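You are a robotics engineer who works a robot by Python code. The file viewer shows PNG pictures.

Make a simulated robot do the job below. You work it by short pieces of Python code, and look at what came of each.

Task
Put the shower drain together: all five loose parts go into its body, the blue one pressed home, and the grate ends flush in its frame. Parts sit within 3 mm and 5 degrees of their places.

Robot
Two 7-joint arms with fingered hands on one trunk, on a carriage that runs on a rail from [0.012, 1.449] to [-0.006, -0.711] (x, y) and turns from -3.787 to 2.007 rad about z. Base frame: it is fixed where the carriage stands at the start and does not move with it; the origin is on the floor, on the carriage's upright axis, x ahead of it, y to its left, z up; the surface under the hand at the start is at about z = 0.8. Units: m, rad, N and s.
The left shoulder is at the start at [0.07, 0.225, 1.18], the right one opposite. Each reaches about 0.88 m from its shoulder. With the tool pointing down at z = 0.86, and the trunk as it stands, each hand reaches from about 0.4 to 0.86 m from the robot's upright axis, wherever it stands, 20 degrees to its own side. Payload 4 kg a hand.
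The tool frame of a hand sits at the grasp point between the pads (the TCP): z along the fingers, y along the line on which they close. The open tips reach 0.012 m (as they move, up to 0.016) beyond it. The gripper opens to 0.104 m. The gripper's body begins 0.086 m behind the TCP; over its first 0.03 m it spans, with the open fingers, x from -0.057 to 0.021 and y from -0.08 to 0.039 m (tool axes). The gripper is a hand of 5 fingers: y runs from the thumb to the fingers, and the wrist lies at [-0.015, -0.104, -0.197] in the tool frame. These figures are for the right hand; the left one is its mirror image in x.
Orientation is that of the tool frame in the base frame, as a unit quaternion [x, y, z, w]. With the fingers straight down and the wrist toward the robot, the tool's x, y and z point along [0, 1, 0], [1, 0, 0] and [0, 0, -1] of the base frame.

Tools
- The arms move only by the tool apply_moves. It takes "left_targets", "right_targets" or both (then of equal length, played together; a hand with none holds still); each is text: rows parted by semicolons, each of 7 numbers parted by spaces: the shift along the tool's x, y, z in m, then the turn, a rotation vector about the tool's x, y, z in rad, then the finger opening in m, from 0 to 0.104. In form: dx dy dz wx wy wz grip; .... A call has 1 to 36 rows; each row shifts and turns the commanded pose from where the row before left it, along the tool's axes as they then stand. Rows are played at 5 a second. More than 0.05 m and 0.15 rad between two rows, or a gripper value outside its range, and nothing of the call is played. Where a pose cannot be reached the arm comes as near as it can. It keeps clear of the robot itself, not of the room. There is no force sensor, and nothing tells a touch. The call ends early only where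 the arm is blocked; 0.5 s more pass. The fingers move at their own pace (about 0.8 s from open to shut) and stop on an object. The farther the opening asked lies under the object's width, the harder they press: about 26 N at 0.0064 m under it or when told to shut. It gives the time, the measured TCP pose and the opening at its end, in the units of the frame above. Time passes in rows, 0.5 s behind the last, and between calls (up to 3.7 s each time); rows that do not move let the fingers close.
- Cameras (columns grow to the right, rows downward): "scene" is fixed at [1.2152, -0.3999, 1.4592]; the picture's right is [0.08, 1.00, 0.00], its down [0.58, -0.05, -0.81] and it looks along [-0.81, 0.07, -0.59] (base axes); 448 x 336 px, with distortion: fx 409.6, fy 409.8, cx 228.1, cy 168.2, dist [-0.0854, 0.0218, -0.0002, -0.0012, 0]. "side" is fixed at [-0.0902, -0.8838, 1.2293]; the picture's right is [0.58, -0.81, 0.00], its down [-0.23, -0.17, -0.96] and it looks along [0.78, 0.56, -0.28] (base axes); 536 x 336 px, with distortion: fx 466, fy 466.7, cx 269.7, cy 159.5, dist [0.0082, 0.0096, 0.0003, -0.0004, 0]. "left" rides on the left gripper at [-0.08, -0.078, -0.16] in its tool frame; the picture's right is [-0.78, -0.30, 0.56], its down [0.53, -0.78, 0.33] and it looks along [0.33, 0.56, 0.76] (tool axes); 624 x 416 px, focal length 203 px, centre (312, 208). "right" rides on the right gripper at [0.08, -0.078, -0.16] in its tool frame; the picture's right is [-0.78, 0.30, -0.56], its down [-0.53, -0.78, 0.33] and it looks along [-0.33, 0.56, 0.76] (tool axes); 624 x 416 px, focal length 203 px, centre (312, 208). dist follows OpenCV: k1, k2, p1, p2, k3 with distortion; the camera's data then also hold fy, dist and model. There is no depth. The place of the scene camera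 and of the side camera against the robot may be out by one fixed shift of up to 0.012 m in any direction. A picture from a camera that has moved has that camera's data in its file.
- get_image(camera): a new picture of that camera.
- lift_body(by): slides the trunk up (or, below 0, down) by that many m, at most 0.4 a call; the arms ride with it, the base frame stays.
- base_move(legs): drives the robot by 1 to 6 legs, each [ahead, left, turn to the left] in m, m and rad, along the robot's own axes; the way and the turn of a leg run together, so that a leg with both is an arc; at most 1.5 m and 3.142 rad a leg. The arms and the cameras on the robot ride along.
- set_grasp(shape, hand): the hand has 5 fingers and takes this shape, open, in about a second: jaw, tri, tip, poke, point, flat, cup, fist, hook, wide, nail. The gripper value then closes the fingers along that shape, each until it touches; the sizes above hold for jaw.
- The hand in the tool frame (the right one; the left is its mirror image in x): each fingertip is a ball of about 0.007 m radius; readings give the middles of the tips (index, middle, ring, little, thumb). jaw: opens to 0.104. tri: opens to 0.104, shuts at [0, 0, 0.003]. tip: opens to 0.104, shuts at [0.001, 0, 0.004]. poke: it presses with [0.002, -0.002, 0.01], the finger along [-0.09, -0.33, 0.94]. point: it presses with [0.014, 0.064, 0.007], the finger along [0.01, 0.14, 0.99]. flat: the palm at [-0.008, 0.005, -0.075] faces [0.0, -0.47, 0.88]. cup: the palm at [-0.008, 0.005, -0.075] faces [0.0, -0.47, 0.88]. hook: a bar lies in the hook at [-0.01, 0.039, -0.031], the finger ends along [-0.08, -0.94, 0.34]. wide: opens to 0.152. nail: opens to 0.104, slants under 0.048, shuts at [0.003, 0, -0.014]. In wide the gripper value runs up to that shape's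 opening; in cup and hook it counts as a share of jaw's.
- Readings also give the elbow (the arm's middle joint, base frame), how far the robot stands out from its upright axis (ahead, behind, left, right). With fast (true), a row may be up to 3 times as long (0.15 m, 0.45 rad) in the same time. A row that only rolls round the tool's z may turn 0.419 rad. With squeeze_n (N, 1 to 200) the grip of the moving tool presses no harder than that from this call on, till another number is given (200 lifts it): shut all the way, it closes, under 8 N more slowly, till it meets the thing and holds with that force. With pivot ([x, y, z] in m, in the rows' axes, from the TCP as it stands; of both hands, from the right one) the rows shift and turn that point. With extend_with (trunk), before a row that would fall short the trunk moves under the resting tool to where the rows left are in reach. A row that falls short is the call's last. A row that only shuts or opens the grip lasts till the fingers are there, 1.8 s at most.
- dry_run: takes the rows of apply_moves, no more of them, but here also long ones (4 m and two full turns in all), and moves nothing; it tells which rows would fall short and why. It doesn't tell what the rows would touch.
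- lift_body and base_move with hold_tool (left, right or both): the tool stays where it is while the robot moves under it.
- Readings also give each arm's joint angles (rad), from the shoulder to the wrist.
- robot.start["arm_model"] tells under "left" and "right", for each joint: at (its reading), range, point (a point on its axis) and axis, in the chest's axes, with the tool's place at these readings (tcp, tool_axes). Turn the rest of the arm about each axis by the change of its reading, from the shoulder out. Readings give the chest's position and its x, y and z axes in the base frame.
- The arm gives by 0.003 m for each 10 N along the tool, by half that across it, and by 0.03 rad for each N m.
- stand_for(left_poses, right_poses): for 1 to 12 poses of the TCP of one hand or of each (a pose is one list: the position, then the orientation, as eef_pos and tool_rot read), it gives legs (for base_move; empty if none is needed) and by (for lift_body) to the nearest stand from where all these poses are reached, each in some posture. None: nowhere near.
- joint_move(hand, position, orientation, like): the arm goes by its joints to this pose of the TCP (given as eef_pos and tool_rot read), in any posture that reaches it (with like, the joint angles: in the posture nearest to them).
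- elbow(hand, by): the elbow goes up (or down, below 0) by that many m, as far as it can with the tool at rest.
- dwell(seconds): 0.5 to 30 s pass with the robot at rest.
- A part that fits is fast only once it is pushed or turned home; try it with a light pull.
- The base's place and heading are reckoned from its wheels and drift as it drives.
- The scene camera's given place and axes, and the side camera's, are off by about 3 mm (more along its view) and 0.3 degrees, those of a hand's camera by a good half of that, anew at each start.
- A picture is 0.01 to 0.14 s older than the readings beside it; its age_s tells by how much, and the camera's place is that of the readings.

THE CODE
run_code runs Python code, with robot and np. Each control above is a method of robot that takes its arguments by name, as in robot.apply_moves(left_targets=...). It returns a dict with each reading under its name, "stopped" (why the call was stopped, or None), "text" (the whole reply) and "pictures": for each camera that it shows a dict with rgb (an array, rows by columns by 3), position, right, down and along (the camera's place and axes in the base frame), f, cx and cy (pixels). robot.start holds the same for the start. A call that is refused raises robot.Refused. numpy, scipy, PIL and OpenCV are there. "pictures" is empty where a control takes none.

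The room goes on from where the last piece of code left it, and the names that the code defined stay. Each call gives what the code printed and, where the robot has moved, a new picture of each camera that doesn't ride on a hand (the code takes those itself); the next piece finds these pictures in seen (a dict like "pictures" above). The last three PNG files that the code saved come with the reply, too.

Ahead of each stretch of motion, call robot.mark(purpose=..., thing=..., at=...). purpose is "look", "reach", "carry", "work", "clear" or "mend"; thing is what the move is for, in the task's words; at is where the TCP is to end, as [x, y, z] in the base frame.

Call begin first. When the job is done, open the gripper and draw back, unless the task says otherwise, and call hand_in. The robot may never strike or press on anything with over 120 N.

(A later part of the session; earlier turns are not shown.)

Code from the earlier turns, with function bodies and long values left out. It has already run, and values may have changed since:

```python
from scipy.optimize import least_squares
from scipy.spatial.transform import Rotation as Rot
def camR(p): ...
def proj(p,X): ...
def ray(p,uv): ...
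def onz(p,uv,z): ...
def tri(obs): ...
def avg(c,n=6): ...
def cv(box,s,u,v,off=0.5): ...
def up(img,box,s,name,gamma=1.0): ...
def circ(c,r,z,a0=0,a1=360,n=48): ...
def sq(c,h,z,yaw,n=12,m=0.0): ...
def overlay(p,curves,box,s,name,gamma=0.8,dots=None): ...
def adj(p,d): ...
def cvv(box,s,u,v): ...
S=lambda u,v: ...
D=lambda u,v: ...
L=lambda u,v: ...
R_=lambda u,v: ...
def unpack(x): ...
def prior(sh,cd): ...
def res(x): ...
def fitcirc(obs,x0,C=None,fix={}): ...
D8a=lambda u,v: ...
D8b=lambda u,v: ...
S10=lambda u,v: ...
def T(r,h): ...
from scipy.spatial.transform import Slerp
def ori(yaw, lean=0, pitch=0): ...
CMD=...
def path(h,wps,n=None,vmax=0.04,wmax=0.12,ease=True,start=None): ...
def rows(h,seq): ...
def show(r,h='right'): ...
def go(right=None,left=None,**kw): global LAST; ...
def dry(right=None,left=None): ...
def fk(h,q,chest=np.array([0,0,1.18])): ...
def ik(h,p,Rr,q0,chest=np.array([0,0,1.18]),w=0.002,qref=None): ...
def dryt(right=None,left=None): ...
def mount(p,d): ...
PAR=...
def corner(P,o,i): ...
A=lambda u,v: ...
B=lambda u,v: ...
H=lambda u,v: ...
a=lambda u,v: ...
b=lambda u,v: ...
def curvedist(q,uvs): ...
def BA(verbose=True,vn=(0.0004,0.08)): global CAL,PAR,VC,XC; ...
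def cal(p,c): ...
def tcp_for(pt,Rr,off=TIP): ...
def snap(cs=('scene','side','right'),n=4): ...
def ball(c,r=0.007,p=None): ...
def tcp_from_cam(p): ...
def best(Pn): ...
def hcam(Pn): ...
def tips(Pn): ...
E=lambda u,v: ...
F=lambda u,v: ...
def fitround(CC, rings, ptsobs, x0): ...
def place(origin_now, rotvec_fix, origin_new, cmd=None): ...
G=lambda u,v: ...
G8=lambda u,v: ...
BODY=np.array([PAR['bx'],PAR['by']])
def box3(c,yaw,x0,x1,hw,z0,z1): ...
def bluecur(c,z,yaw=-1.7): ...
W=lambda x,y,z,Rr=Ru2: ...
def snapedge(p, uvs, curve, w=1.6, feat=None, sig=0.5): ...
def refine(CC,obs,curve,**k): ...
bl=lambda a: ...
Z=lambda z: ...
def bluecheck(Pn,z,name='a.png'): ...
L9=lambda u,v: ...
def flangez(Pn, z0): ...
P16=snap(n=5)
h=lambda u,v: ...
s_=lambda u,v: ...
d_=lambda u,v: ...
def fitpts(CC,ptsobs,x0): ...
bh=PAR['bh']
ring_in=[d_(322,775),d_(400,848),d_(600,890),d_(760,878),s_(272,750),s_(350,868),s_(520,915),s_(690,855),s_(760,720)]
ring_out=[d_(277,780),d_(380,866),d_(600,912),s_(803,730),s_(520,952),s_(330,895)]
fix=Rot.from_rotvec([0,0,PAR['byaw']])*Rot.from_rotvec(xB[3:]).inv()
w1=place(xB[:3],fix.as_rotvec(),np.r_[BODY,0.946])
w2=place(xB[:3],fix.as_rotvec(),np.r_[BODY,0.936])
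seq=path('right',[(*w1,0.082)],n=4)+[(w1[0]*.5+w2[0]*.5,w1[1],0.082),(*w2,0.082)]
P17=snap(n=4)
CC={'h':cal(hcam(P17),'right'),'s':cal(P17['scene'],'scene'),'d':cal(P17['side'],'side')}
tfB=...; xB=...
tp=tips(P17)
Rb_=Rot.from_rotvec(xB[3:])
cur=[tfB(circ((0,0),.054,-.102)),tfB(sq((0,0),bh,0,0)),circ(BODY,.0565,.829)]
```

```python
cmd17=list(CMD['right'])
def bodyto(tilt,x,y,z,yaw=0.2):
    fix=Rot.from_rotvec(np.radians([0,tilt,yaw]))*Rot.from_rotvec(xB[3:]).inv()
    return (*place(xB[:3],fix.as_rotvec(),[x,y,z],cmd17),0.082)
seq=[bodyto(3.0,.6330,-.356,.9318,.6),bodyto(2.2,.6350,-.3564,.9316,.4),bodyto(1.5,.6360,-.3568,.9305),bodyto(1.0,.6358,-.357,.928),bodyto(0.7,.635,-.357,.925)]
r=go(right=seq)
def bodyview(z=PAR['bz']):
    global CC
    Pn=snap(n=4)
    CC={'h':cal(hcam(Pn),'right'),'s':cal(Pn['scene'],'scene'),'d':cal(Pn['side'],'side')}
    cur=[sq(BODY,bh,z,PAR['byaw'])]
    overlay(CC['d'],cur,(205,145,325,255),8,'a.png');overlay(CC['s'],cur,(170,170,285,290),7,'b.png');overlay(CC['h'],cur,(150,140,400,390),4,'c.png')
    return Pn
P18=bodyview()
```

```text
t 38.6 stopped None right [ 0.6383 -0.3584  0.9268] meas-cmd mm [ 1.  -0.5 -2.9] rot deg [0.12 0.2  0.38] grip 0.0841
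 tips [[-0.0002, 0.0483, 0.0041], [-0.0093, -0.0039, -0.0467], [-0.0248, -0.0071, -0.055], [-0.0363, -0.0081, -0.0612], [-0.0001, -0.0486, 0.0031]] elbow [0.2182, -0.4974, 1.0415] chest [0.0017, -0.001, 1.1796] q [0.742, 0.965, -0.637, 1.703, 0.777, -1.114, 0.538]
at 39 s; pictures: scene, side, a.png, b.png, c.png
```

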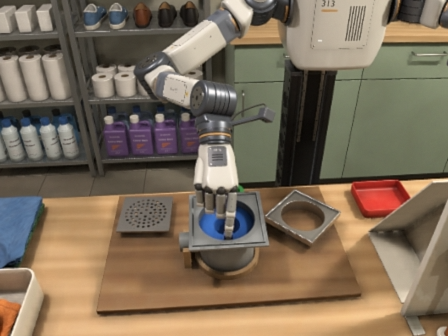

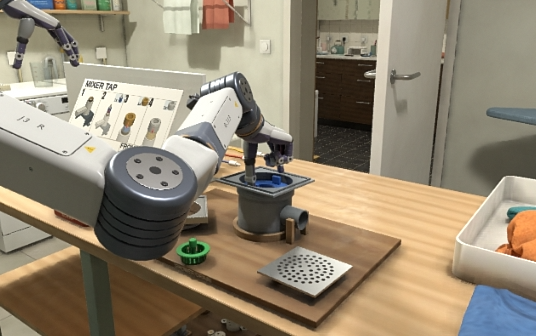

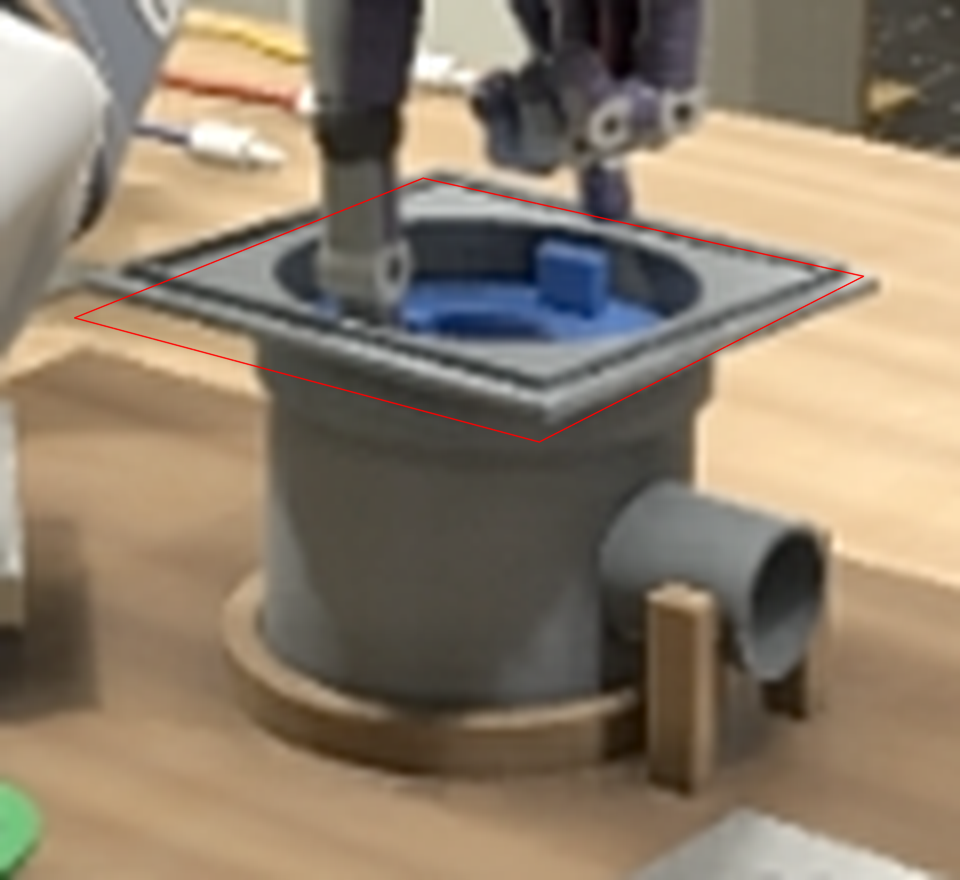

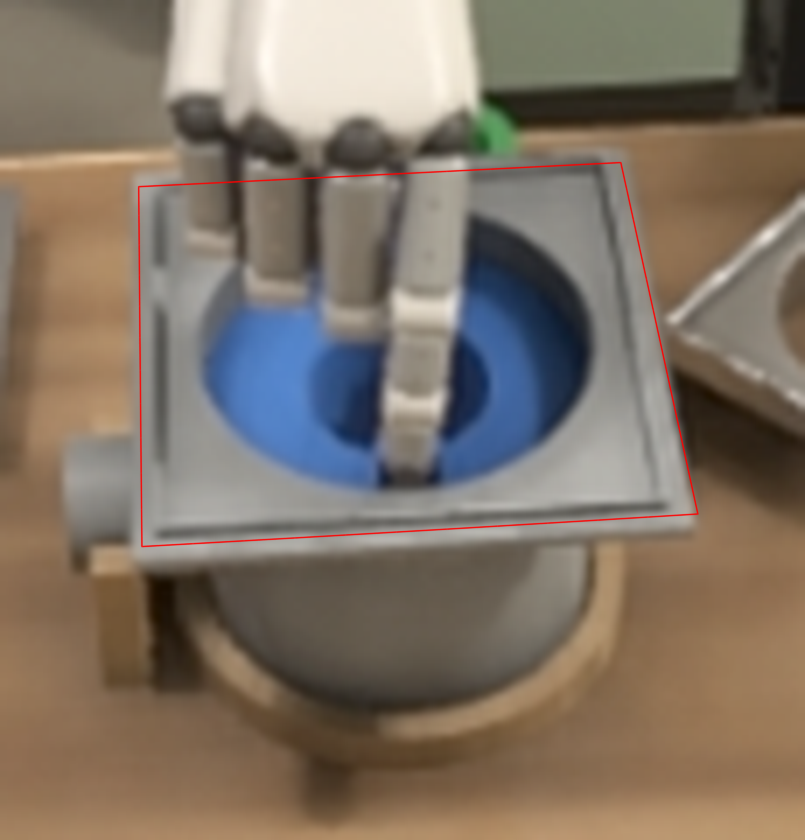

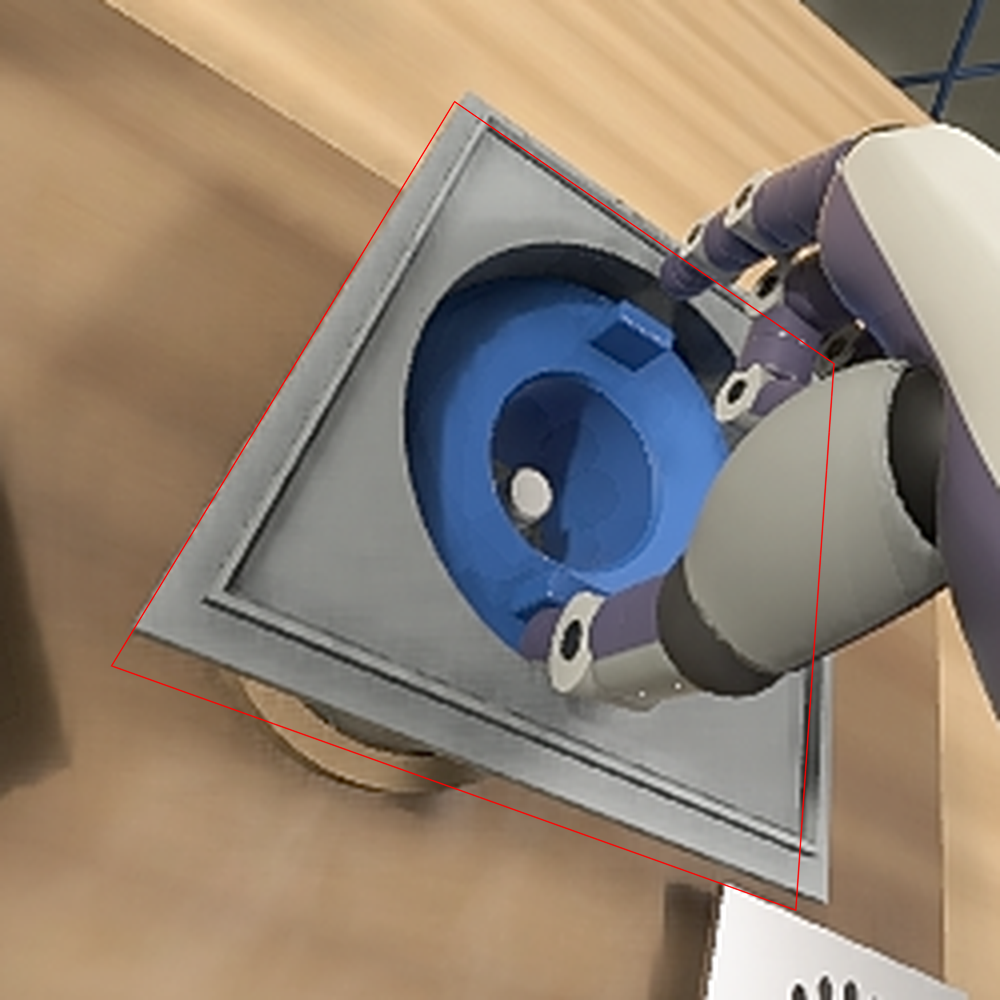

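```python
h=lambda u,v:('h',cvv((150,140),4,u,v));s_=lambda u,v:('s',cvv((170,170),7,u,v));d_=lambda u,v:('d',cvv((205,145),8,u,v))
xB,tfB=fitpts(CC,[((bh,bh,0),[h(471,92),s_(697,530)]),((-bh,bh,0),[h(134,626),s_(622,149),d_(84,280)]),((-bh,-bh,0),[h(830,903),s_(133,175),d_(548,410)]),((bh,-bh,0),[s_(138,564),d_(879,281)])],np.r_[BODY,.92,0,0,0])
print('bottom',tfB([0,0,-.102]),'near edge',tfB([-.054,0,-.102]),'far edge',tfB([.054,0,-.102]))
tp=tips(P18);Rb_=Rot.from_rotvec(xB[3:]);tb=Rb_.inv().apply(tp[[0,4]]-xB[:3]);print(tp[[0,4]],'tips in body',tb)
print(best(P18)[0],CMD['right'][0])
```

```text
origin [ 0.6351 -0.3582  0.922 ] rot deg [ 0.7297  3.3161 -1.2218] rms 0.78
bottom [ 0.6292 -0.3568  0.8202] near edge [ 0.5753 -0.3557  0.8234] far edge [ 0.6831 -0.358   0.8171]
[[ 0.6866 -0.3591  0.9306]
 [ 0.5906 -0.3574  0.9178]] tips in body [[ 0.051   0.0003  0.0115]
 [-0.0442 -0.0002 -0.0068]]
[ 0.6383 -0.3581  0.9278] [ 0.6373 -0.3579  0.9297]
at 39 s; pictures: none, as the robot has not moved
```

```python
p,Rr,g=CMD['right']
dl=np.array([-0.0052,0.0009,-0.0068])
r=go(right=[(p+dl*t,Rr,g) for t in (0.3,0.7,1.0)])
P19=bodyview()
tp=tips(P19);print(tp[[0,4]]-np.r_[BODY,PAR['bz']],best(P19)[0]-CMD['right'][0])
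```

```text
t 39.7 stopped None right [ 0.6327 -0.3561  0.9219] meas-cmd mm [ 0.6  0.9 -1. ] rot deg [0.12 0.03 0.38] grip 0.0836
 tips [[-0.0002, 0.0483, 0.0041], [-0.0093, -0.0039, -0.0467], [-0.0248, -0.0071, -0.055], [-0.0363, -0.0081, -0.0612], [-0.0002, -0.0477, 0.0026]] elbow [0.2128, -0.5003, 1.04] chest [0.0017, -0.0009, 1.1796] q [0.717, 0.977, -0.634, 1.723, 0.768, -1.1, 0.55]
[[ 0.0494 -0.0011  0.0068]
 [-0.0458  0.0004 -0.0056]] [ 0.0007 -0.0002 -0.001 ]
at 40 s; pictures: scene, side, a.png, b.png, c.png
```

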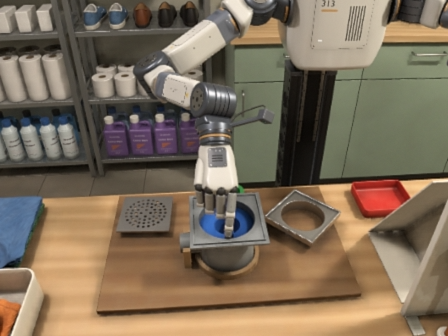

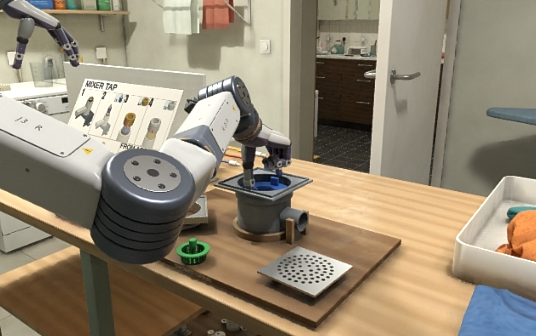

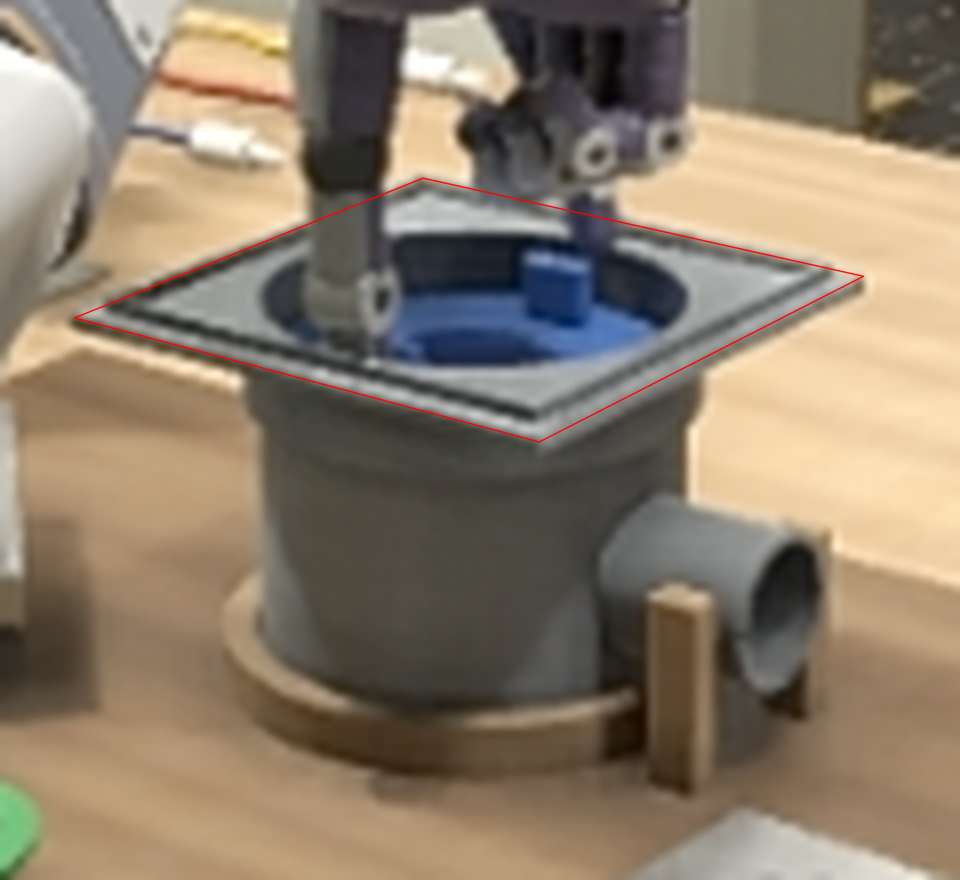

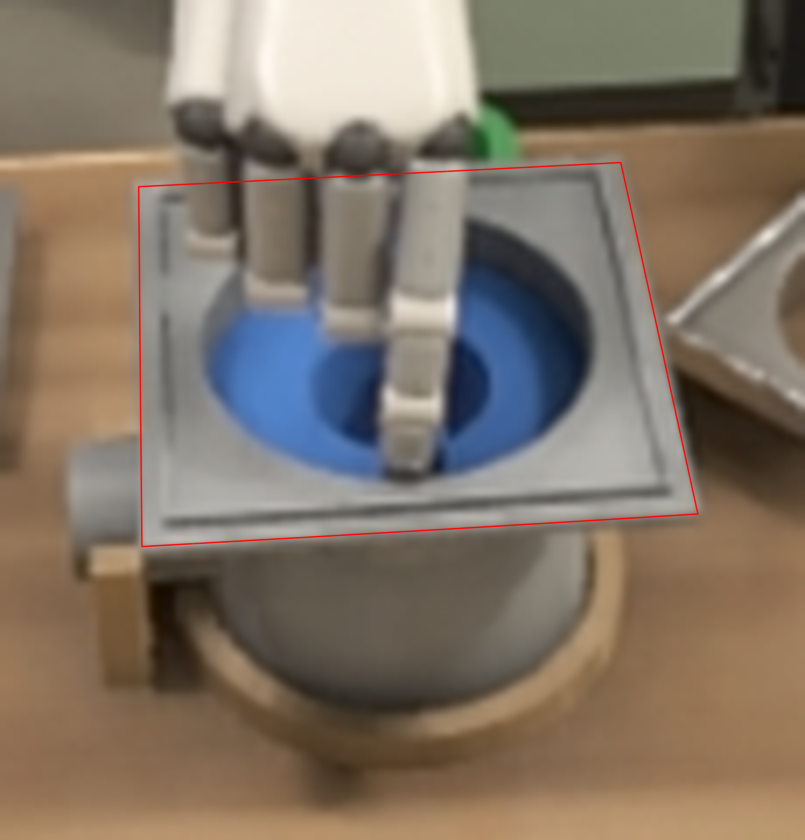

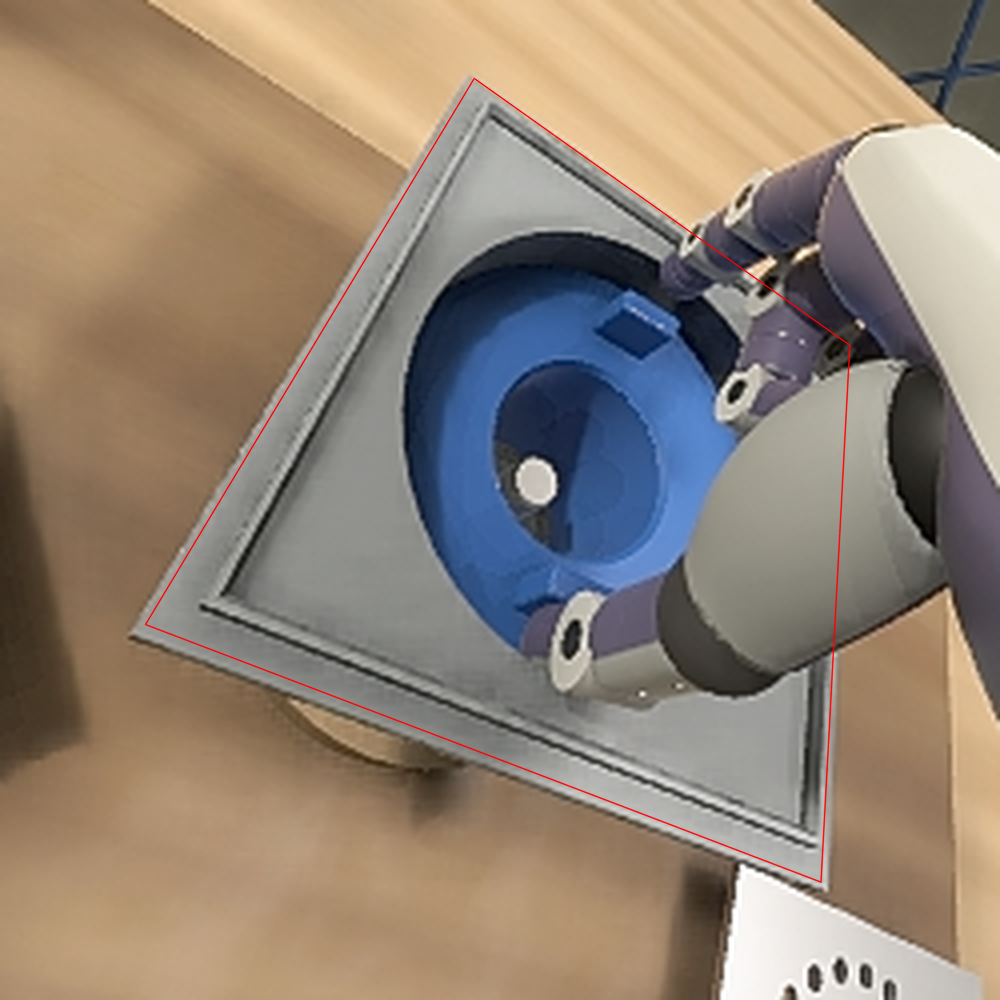

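```python
p,Rr,g=CMD['right'];piv=p+Rr.apply([0,0.0483,0.0041])
def rock(a,dz,dx=0):
    return (*place(piv,np.radians([0,a,0]),piv+[dx,0,dz],(p,Rr)),g)
seq=[rock(0.8,-0.0012),rock(2.2,-0.0015),rock(3.8,-0.0015),rock(5.2,-0.0015)]
r=go(right=seq)
P20=bodyview()
tp=tips(P20);print(tp[[0,4]]-np.r_[BODY,PAR['bz']],best(P20)[0]-CMD['right'][0])
```

```text
t 41.0 stopped None right [ 0.634  -0.3573  0.9224] meas-cmd mm [ 2.  -0.3 -3.3] rot deg [ 0.11 -0.38  0.13] grip 0.0772
 tips [[0.0006, 0.0464, 0.0038], [-0.0093, -0.0039, -0.0467], [-0.0248, -0.0071, -0.055], [-0.0363, -0.0081, -0.0612], [0.0, -0.047, 0.0028]] elbow [0.2291, -0.4948, 1.0426] chest [0.0017, -0.0008, 1.1796] q [0.78, 0.946, -0.653, 1.67, 0.822, -1.194, 0.506]
[[ 0.0481 -0.0006  0.0047]
 [-0.0452  0.0006  0.0001]] [ 0.0013 -0.0004 -0.0021]
at 41 s; pictures: scene, side, a.png, b.png, c.png
```

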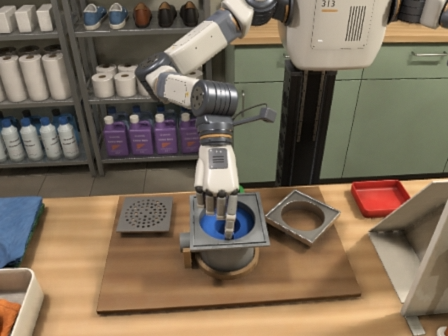

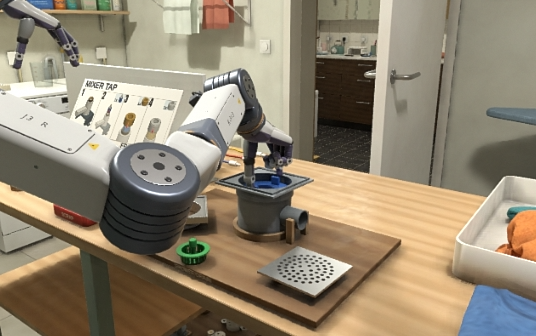

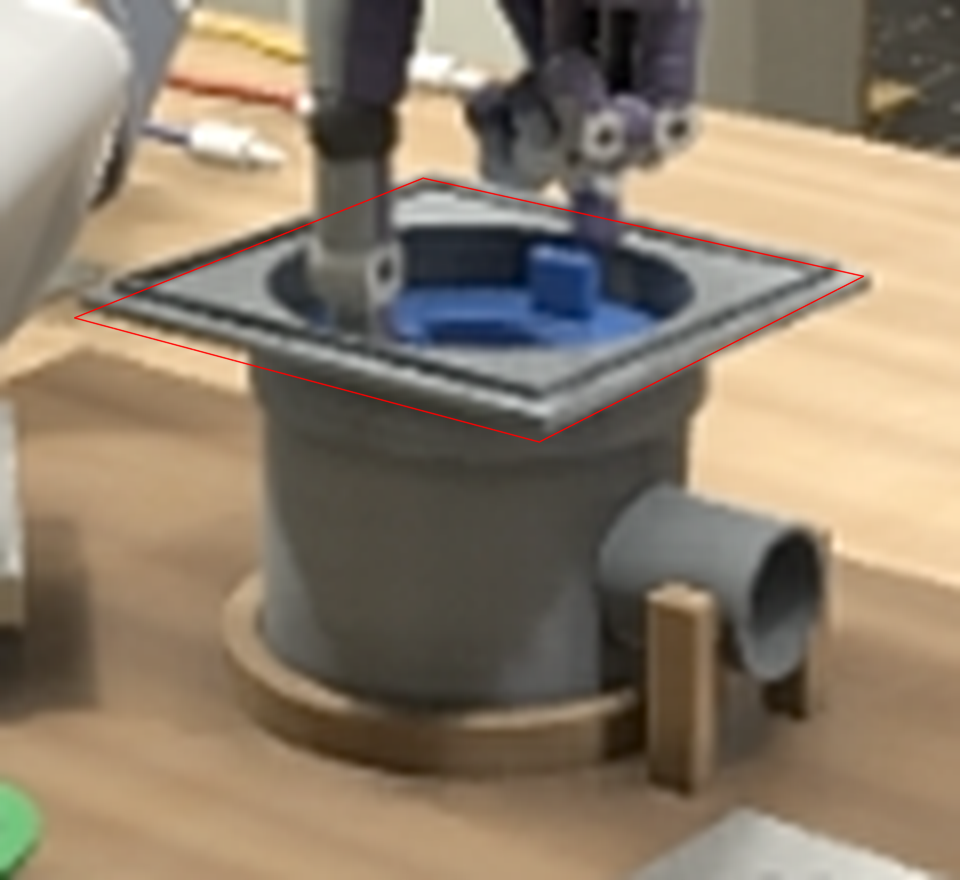

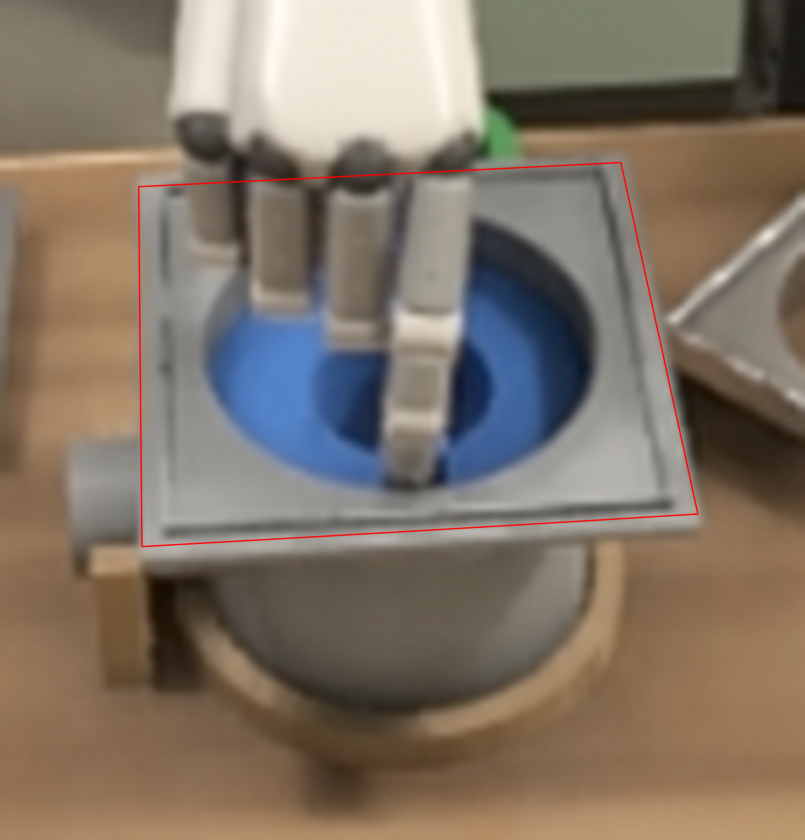

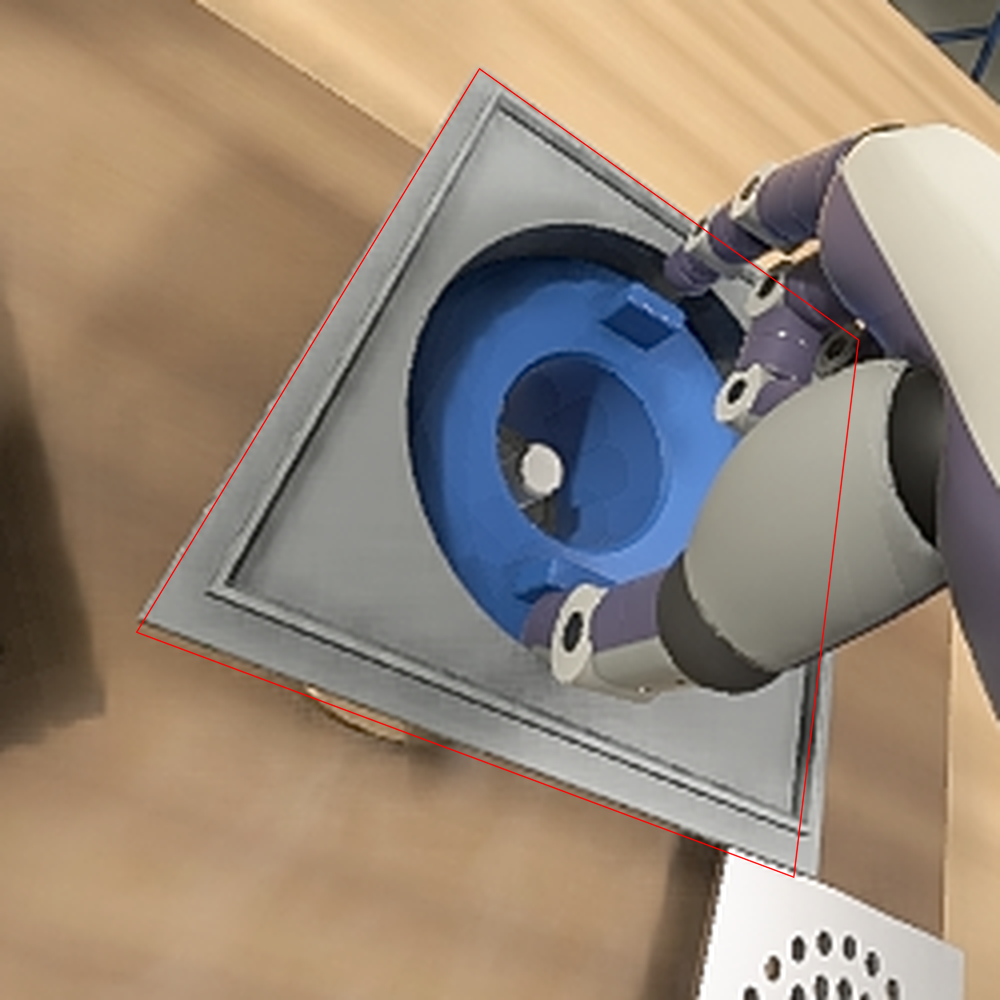

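```python
p19,R19,_=P19['cmd']
p19=p19+[0,0,0.0003]
seq=[(0.5*(CMD['right'][0]+p19),Slerp([0,1],Rot.concatenate([CMD['right'][1],R19]))(0.5),0.082),(p19,R19,0.082)]
yh=R19.apply([0,1,0])
seq+=[(p19-yh*0.0025,R19,0.0765),(p19-yh*0.005,R19,0.071),(p19-yh*0.005,R19,0.071)]
r=go(right=seq,squeeze_n=15)
P21=bodyview()
tp=tips(P21);print(tp[[0,4]]-np.r_[BODY,PAR['bz']],best(P21)[0]-CMD['right'][0])
up(P21['right']['rgb'],(255,180,355,325),8,'c.png',.6);up(P21['side']['rgb'],(235,150,300,200),16,'b.png',.6);
```

```text
t 42.5 stopped None right [ 0.6273 -0.3565  0.9225] meas-cmd mm [0.2 0.4 0.1] rot deg [0.22 0.12 0.14] grip 0.062
 tips [[-0.0006, 0.0342, 0.0042], [-0.0093, -0.0039, -0.0467], [-0.0248, -0.0064, -0.0561], [-0.0361, -0.0083, -0.0629], [-0.0002, -0.041, 0.0028]] elbow [0.2132, -0.5034, 1.0445] chest [0.0003, -0.0007, 1.1793] q [0.709, 0.986, -0.628, 1.738, 0.77, -1.105, 0.56]
[[ 0.0303 -0.0009  0.0054]
 [-0.0443  0.0009 -0.0039]] [0.0005 0.0001 0.0001]
at 43 s; pictures: scene, side, a.png, c.png, b.png
```

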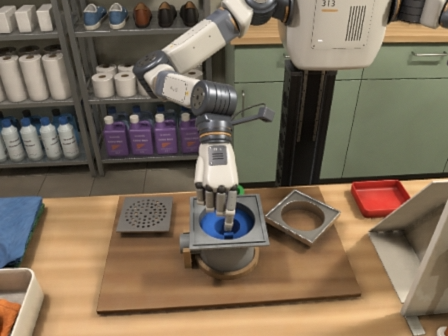

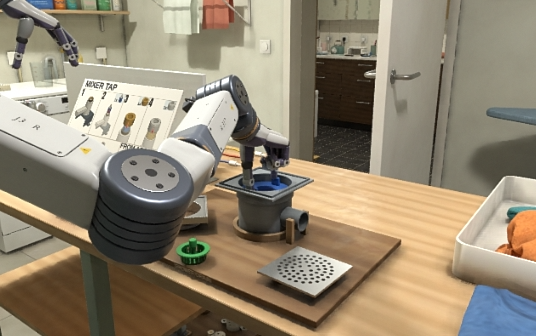

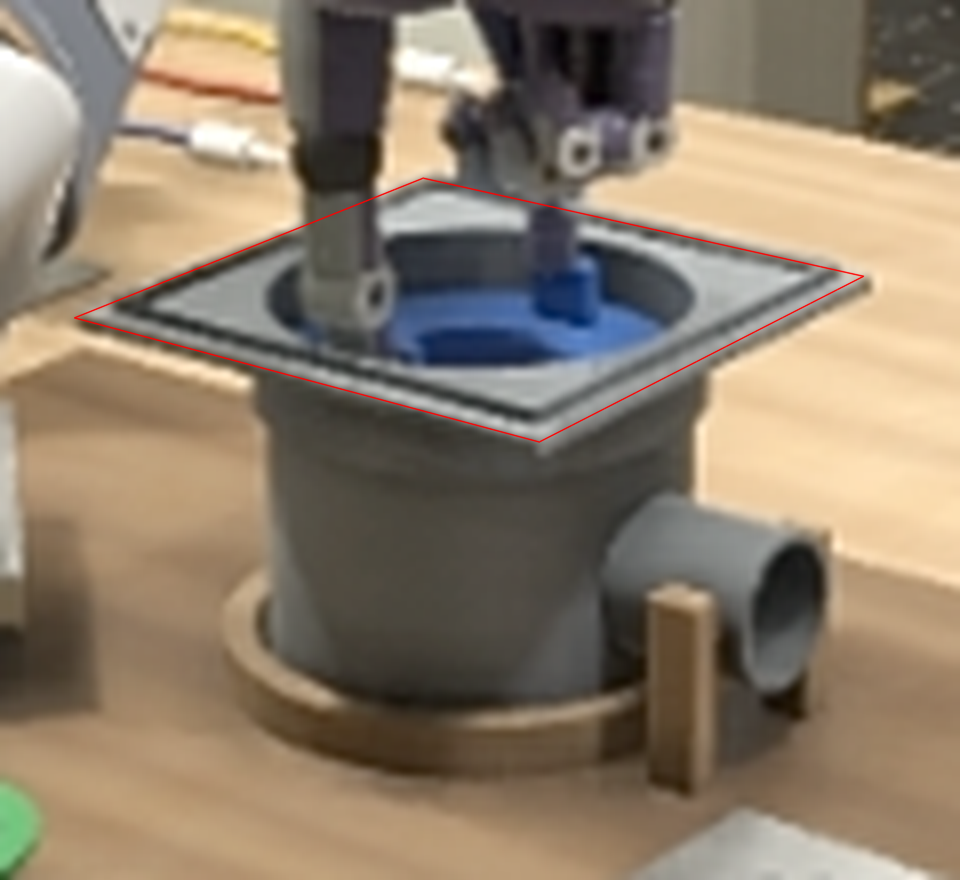

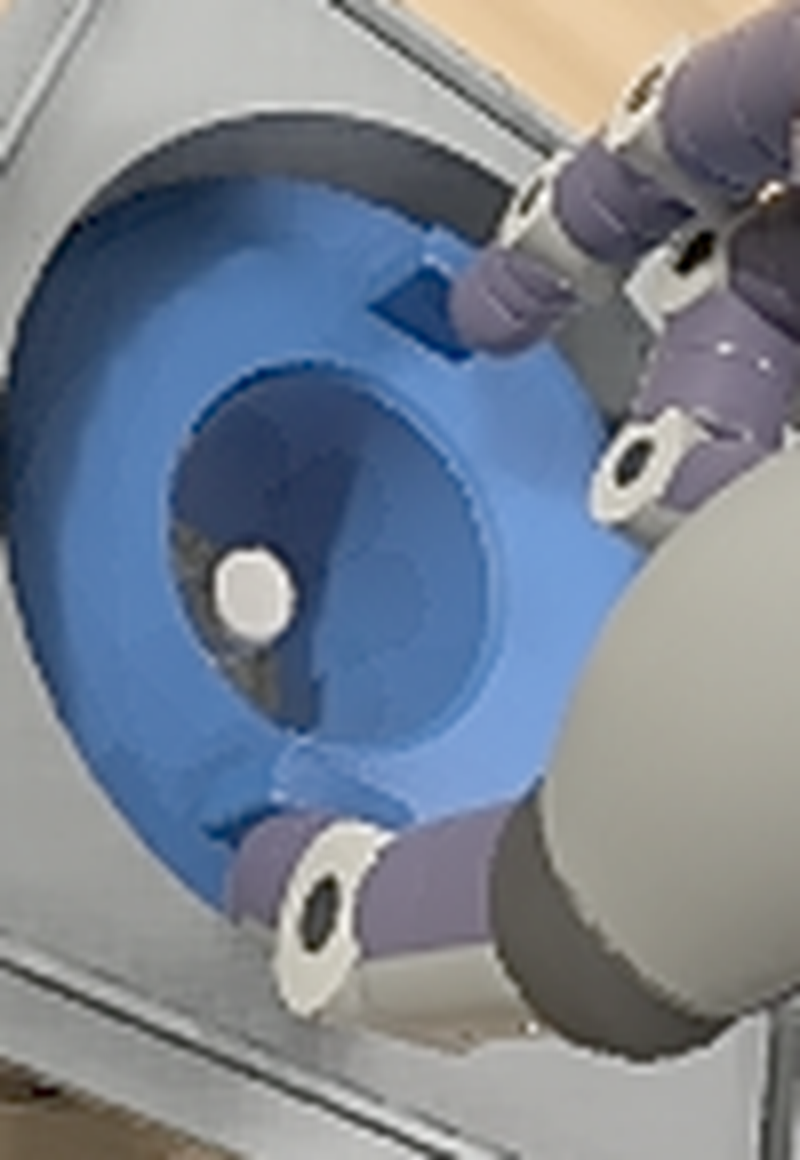

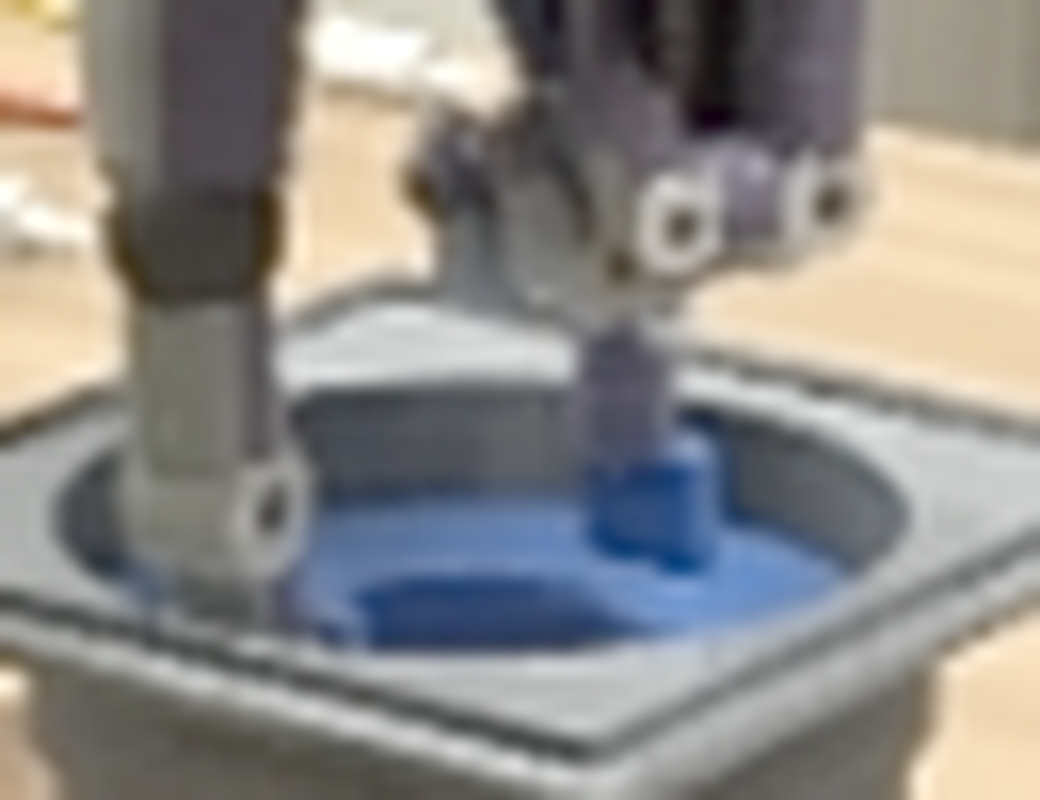

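```python
P22=snap(n=4)
up(P22['right']['rgb'],(255,180,355,325),8,'c.png',.6);up(P22['side']['rgb'],(235,150,300,200),16,'b.png',.6);up(P22['scene']['rgb'],(200,185,260,245),16,'a.png',.6);
print(robot.dry_run(right_targets='0 0 0 0 0 0 0.071')['text'])
```

```text
every row is in reach
right fingertips at the last pose, as now bent (base frame): [[0.663, -0.357, 0.922], [0.617, -0.366, 0.968], [0.612, -0.381, 0.975], [0.61, -0.392, 0.982], [0.588, -0.356, 0.913]]
at 43 s; pictures: scene, side, c.png, b.png, a.png
```

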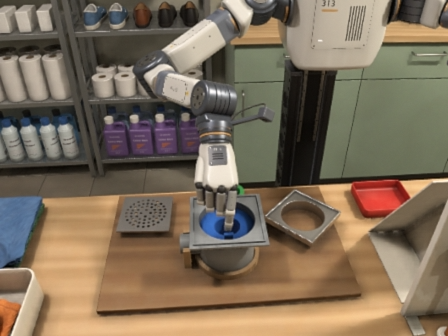

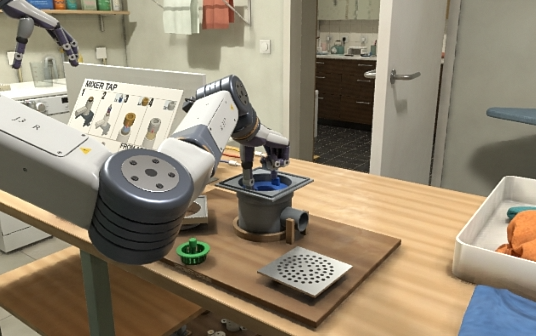

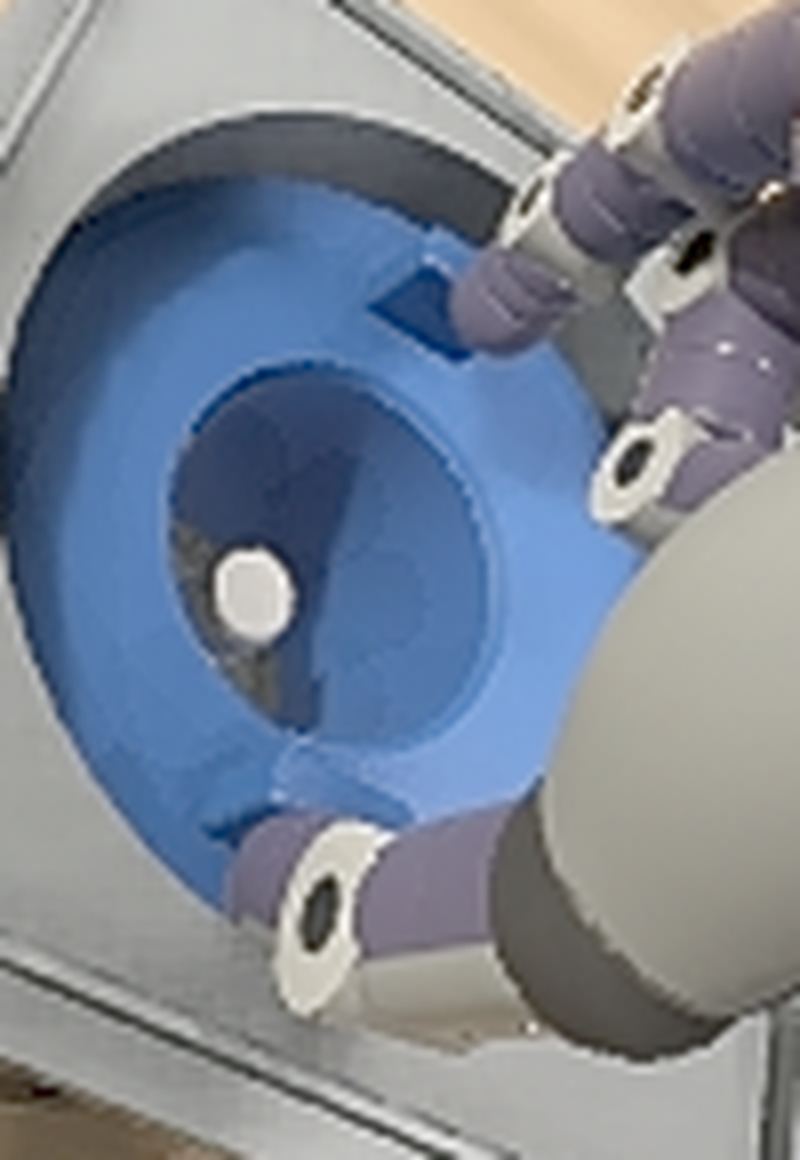

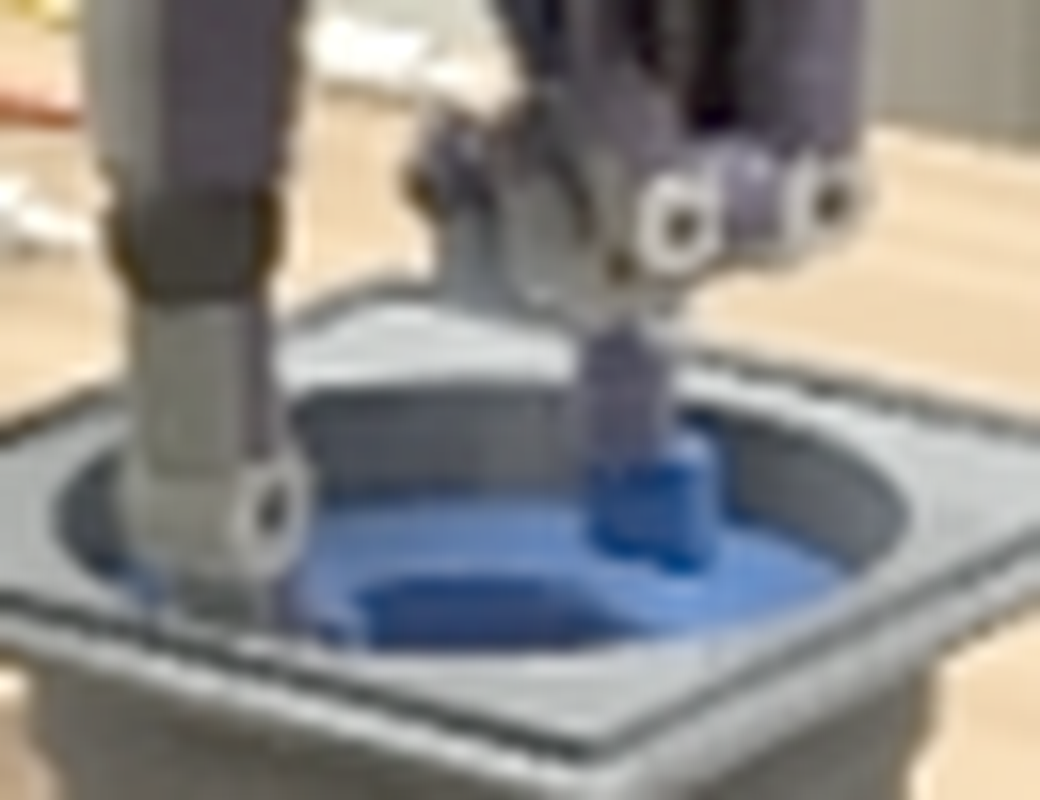

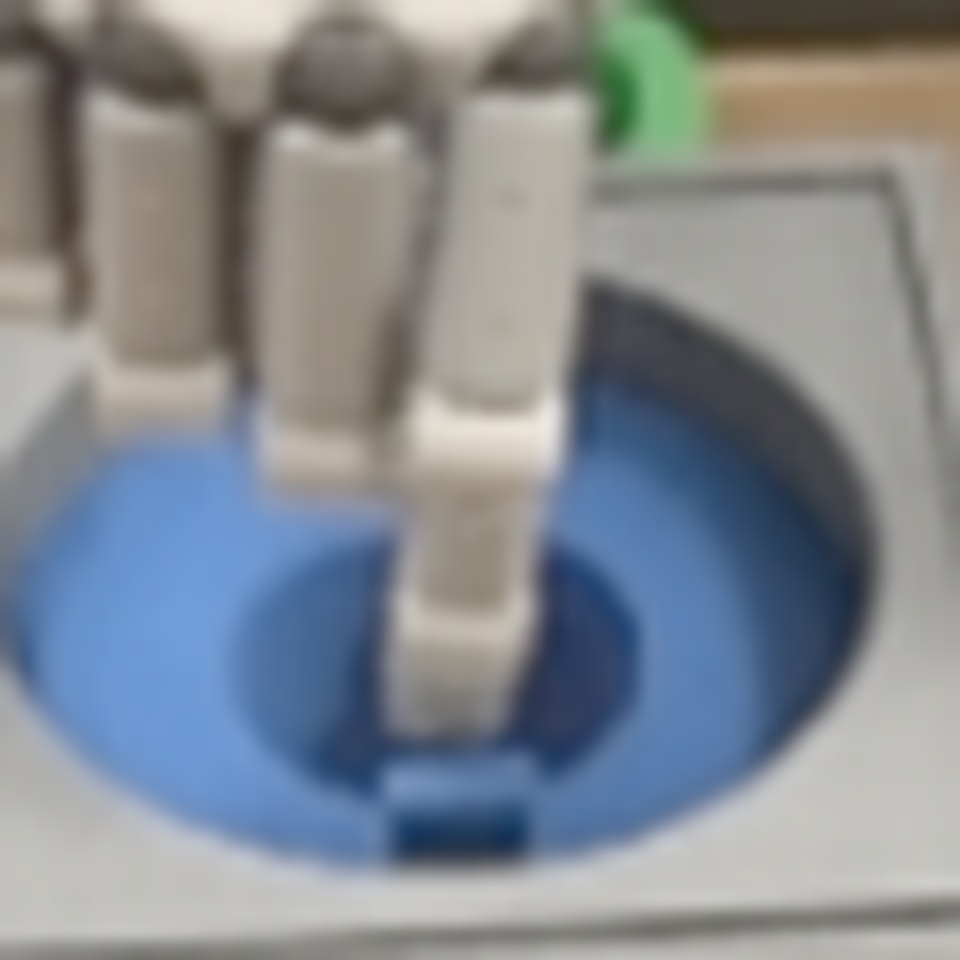

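```python
p,Rr,g=CMD['right']
r=go(right=[(p+yh*0.0015,Rr,0.0745),(p+yh*0.002,Rr,0.0745)])
P23=bodyview()
tp=tips(P23);print(tp[[0,4]]-np.r_[BODY,PAR['bz']],best(P23)[0]-CMD['right'][0])
up(P23['right']['rgb'],(255,180,355,325),7,'c.png',.6);up(P23['scene']['rgb'],(200,185,260,245),14,'b.png',.6);
```

```text
t 44.1 stopped None right [ 0.6316 -0.3572  0.9225] meas-cmd mm [ 2.5 -0.2 -0.2] rot deg [0.15 0.2  0.06] grip 0.0832
 tips [[0.0003, 0.0641, -0.001], [-0.0093, -0.0039, -0.0467], [-0.0245, -0.007, -0.055], [-0.0358, -0.0081, -0.0625], [0.0001, -0.0507, 0.0024]] elbow [0.2154, -0.5013, 1.0411] chest [0.0007, 0.0004, 1.1793] q [0.714, 0.981, -0.628, 1.73, 0.77, -1.107, 0.555]
[[ 0.0624 -0.001   0.0149]
 [-0.0507  0.001  -0.0048]] [ 0.0018 -0.0002  0.    ]
at 44 s; pictures: scene, side, a.png, c.png, b.png
```

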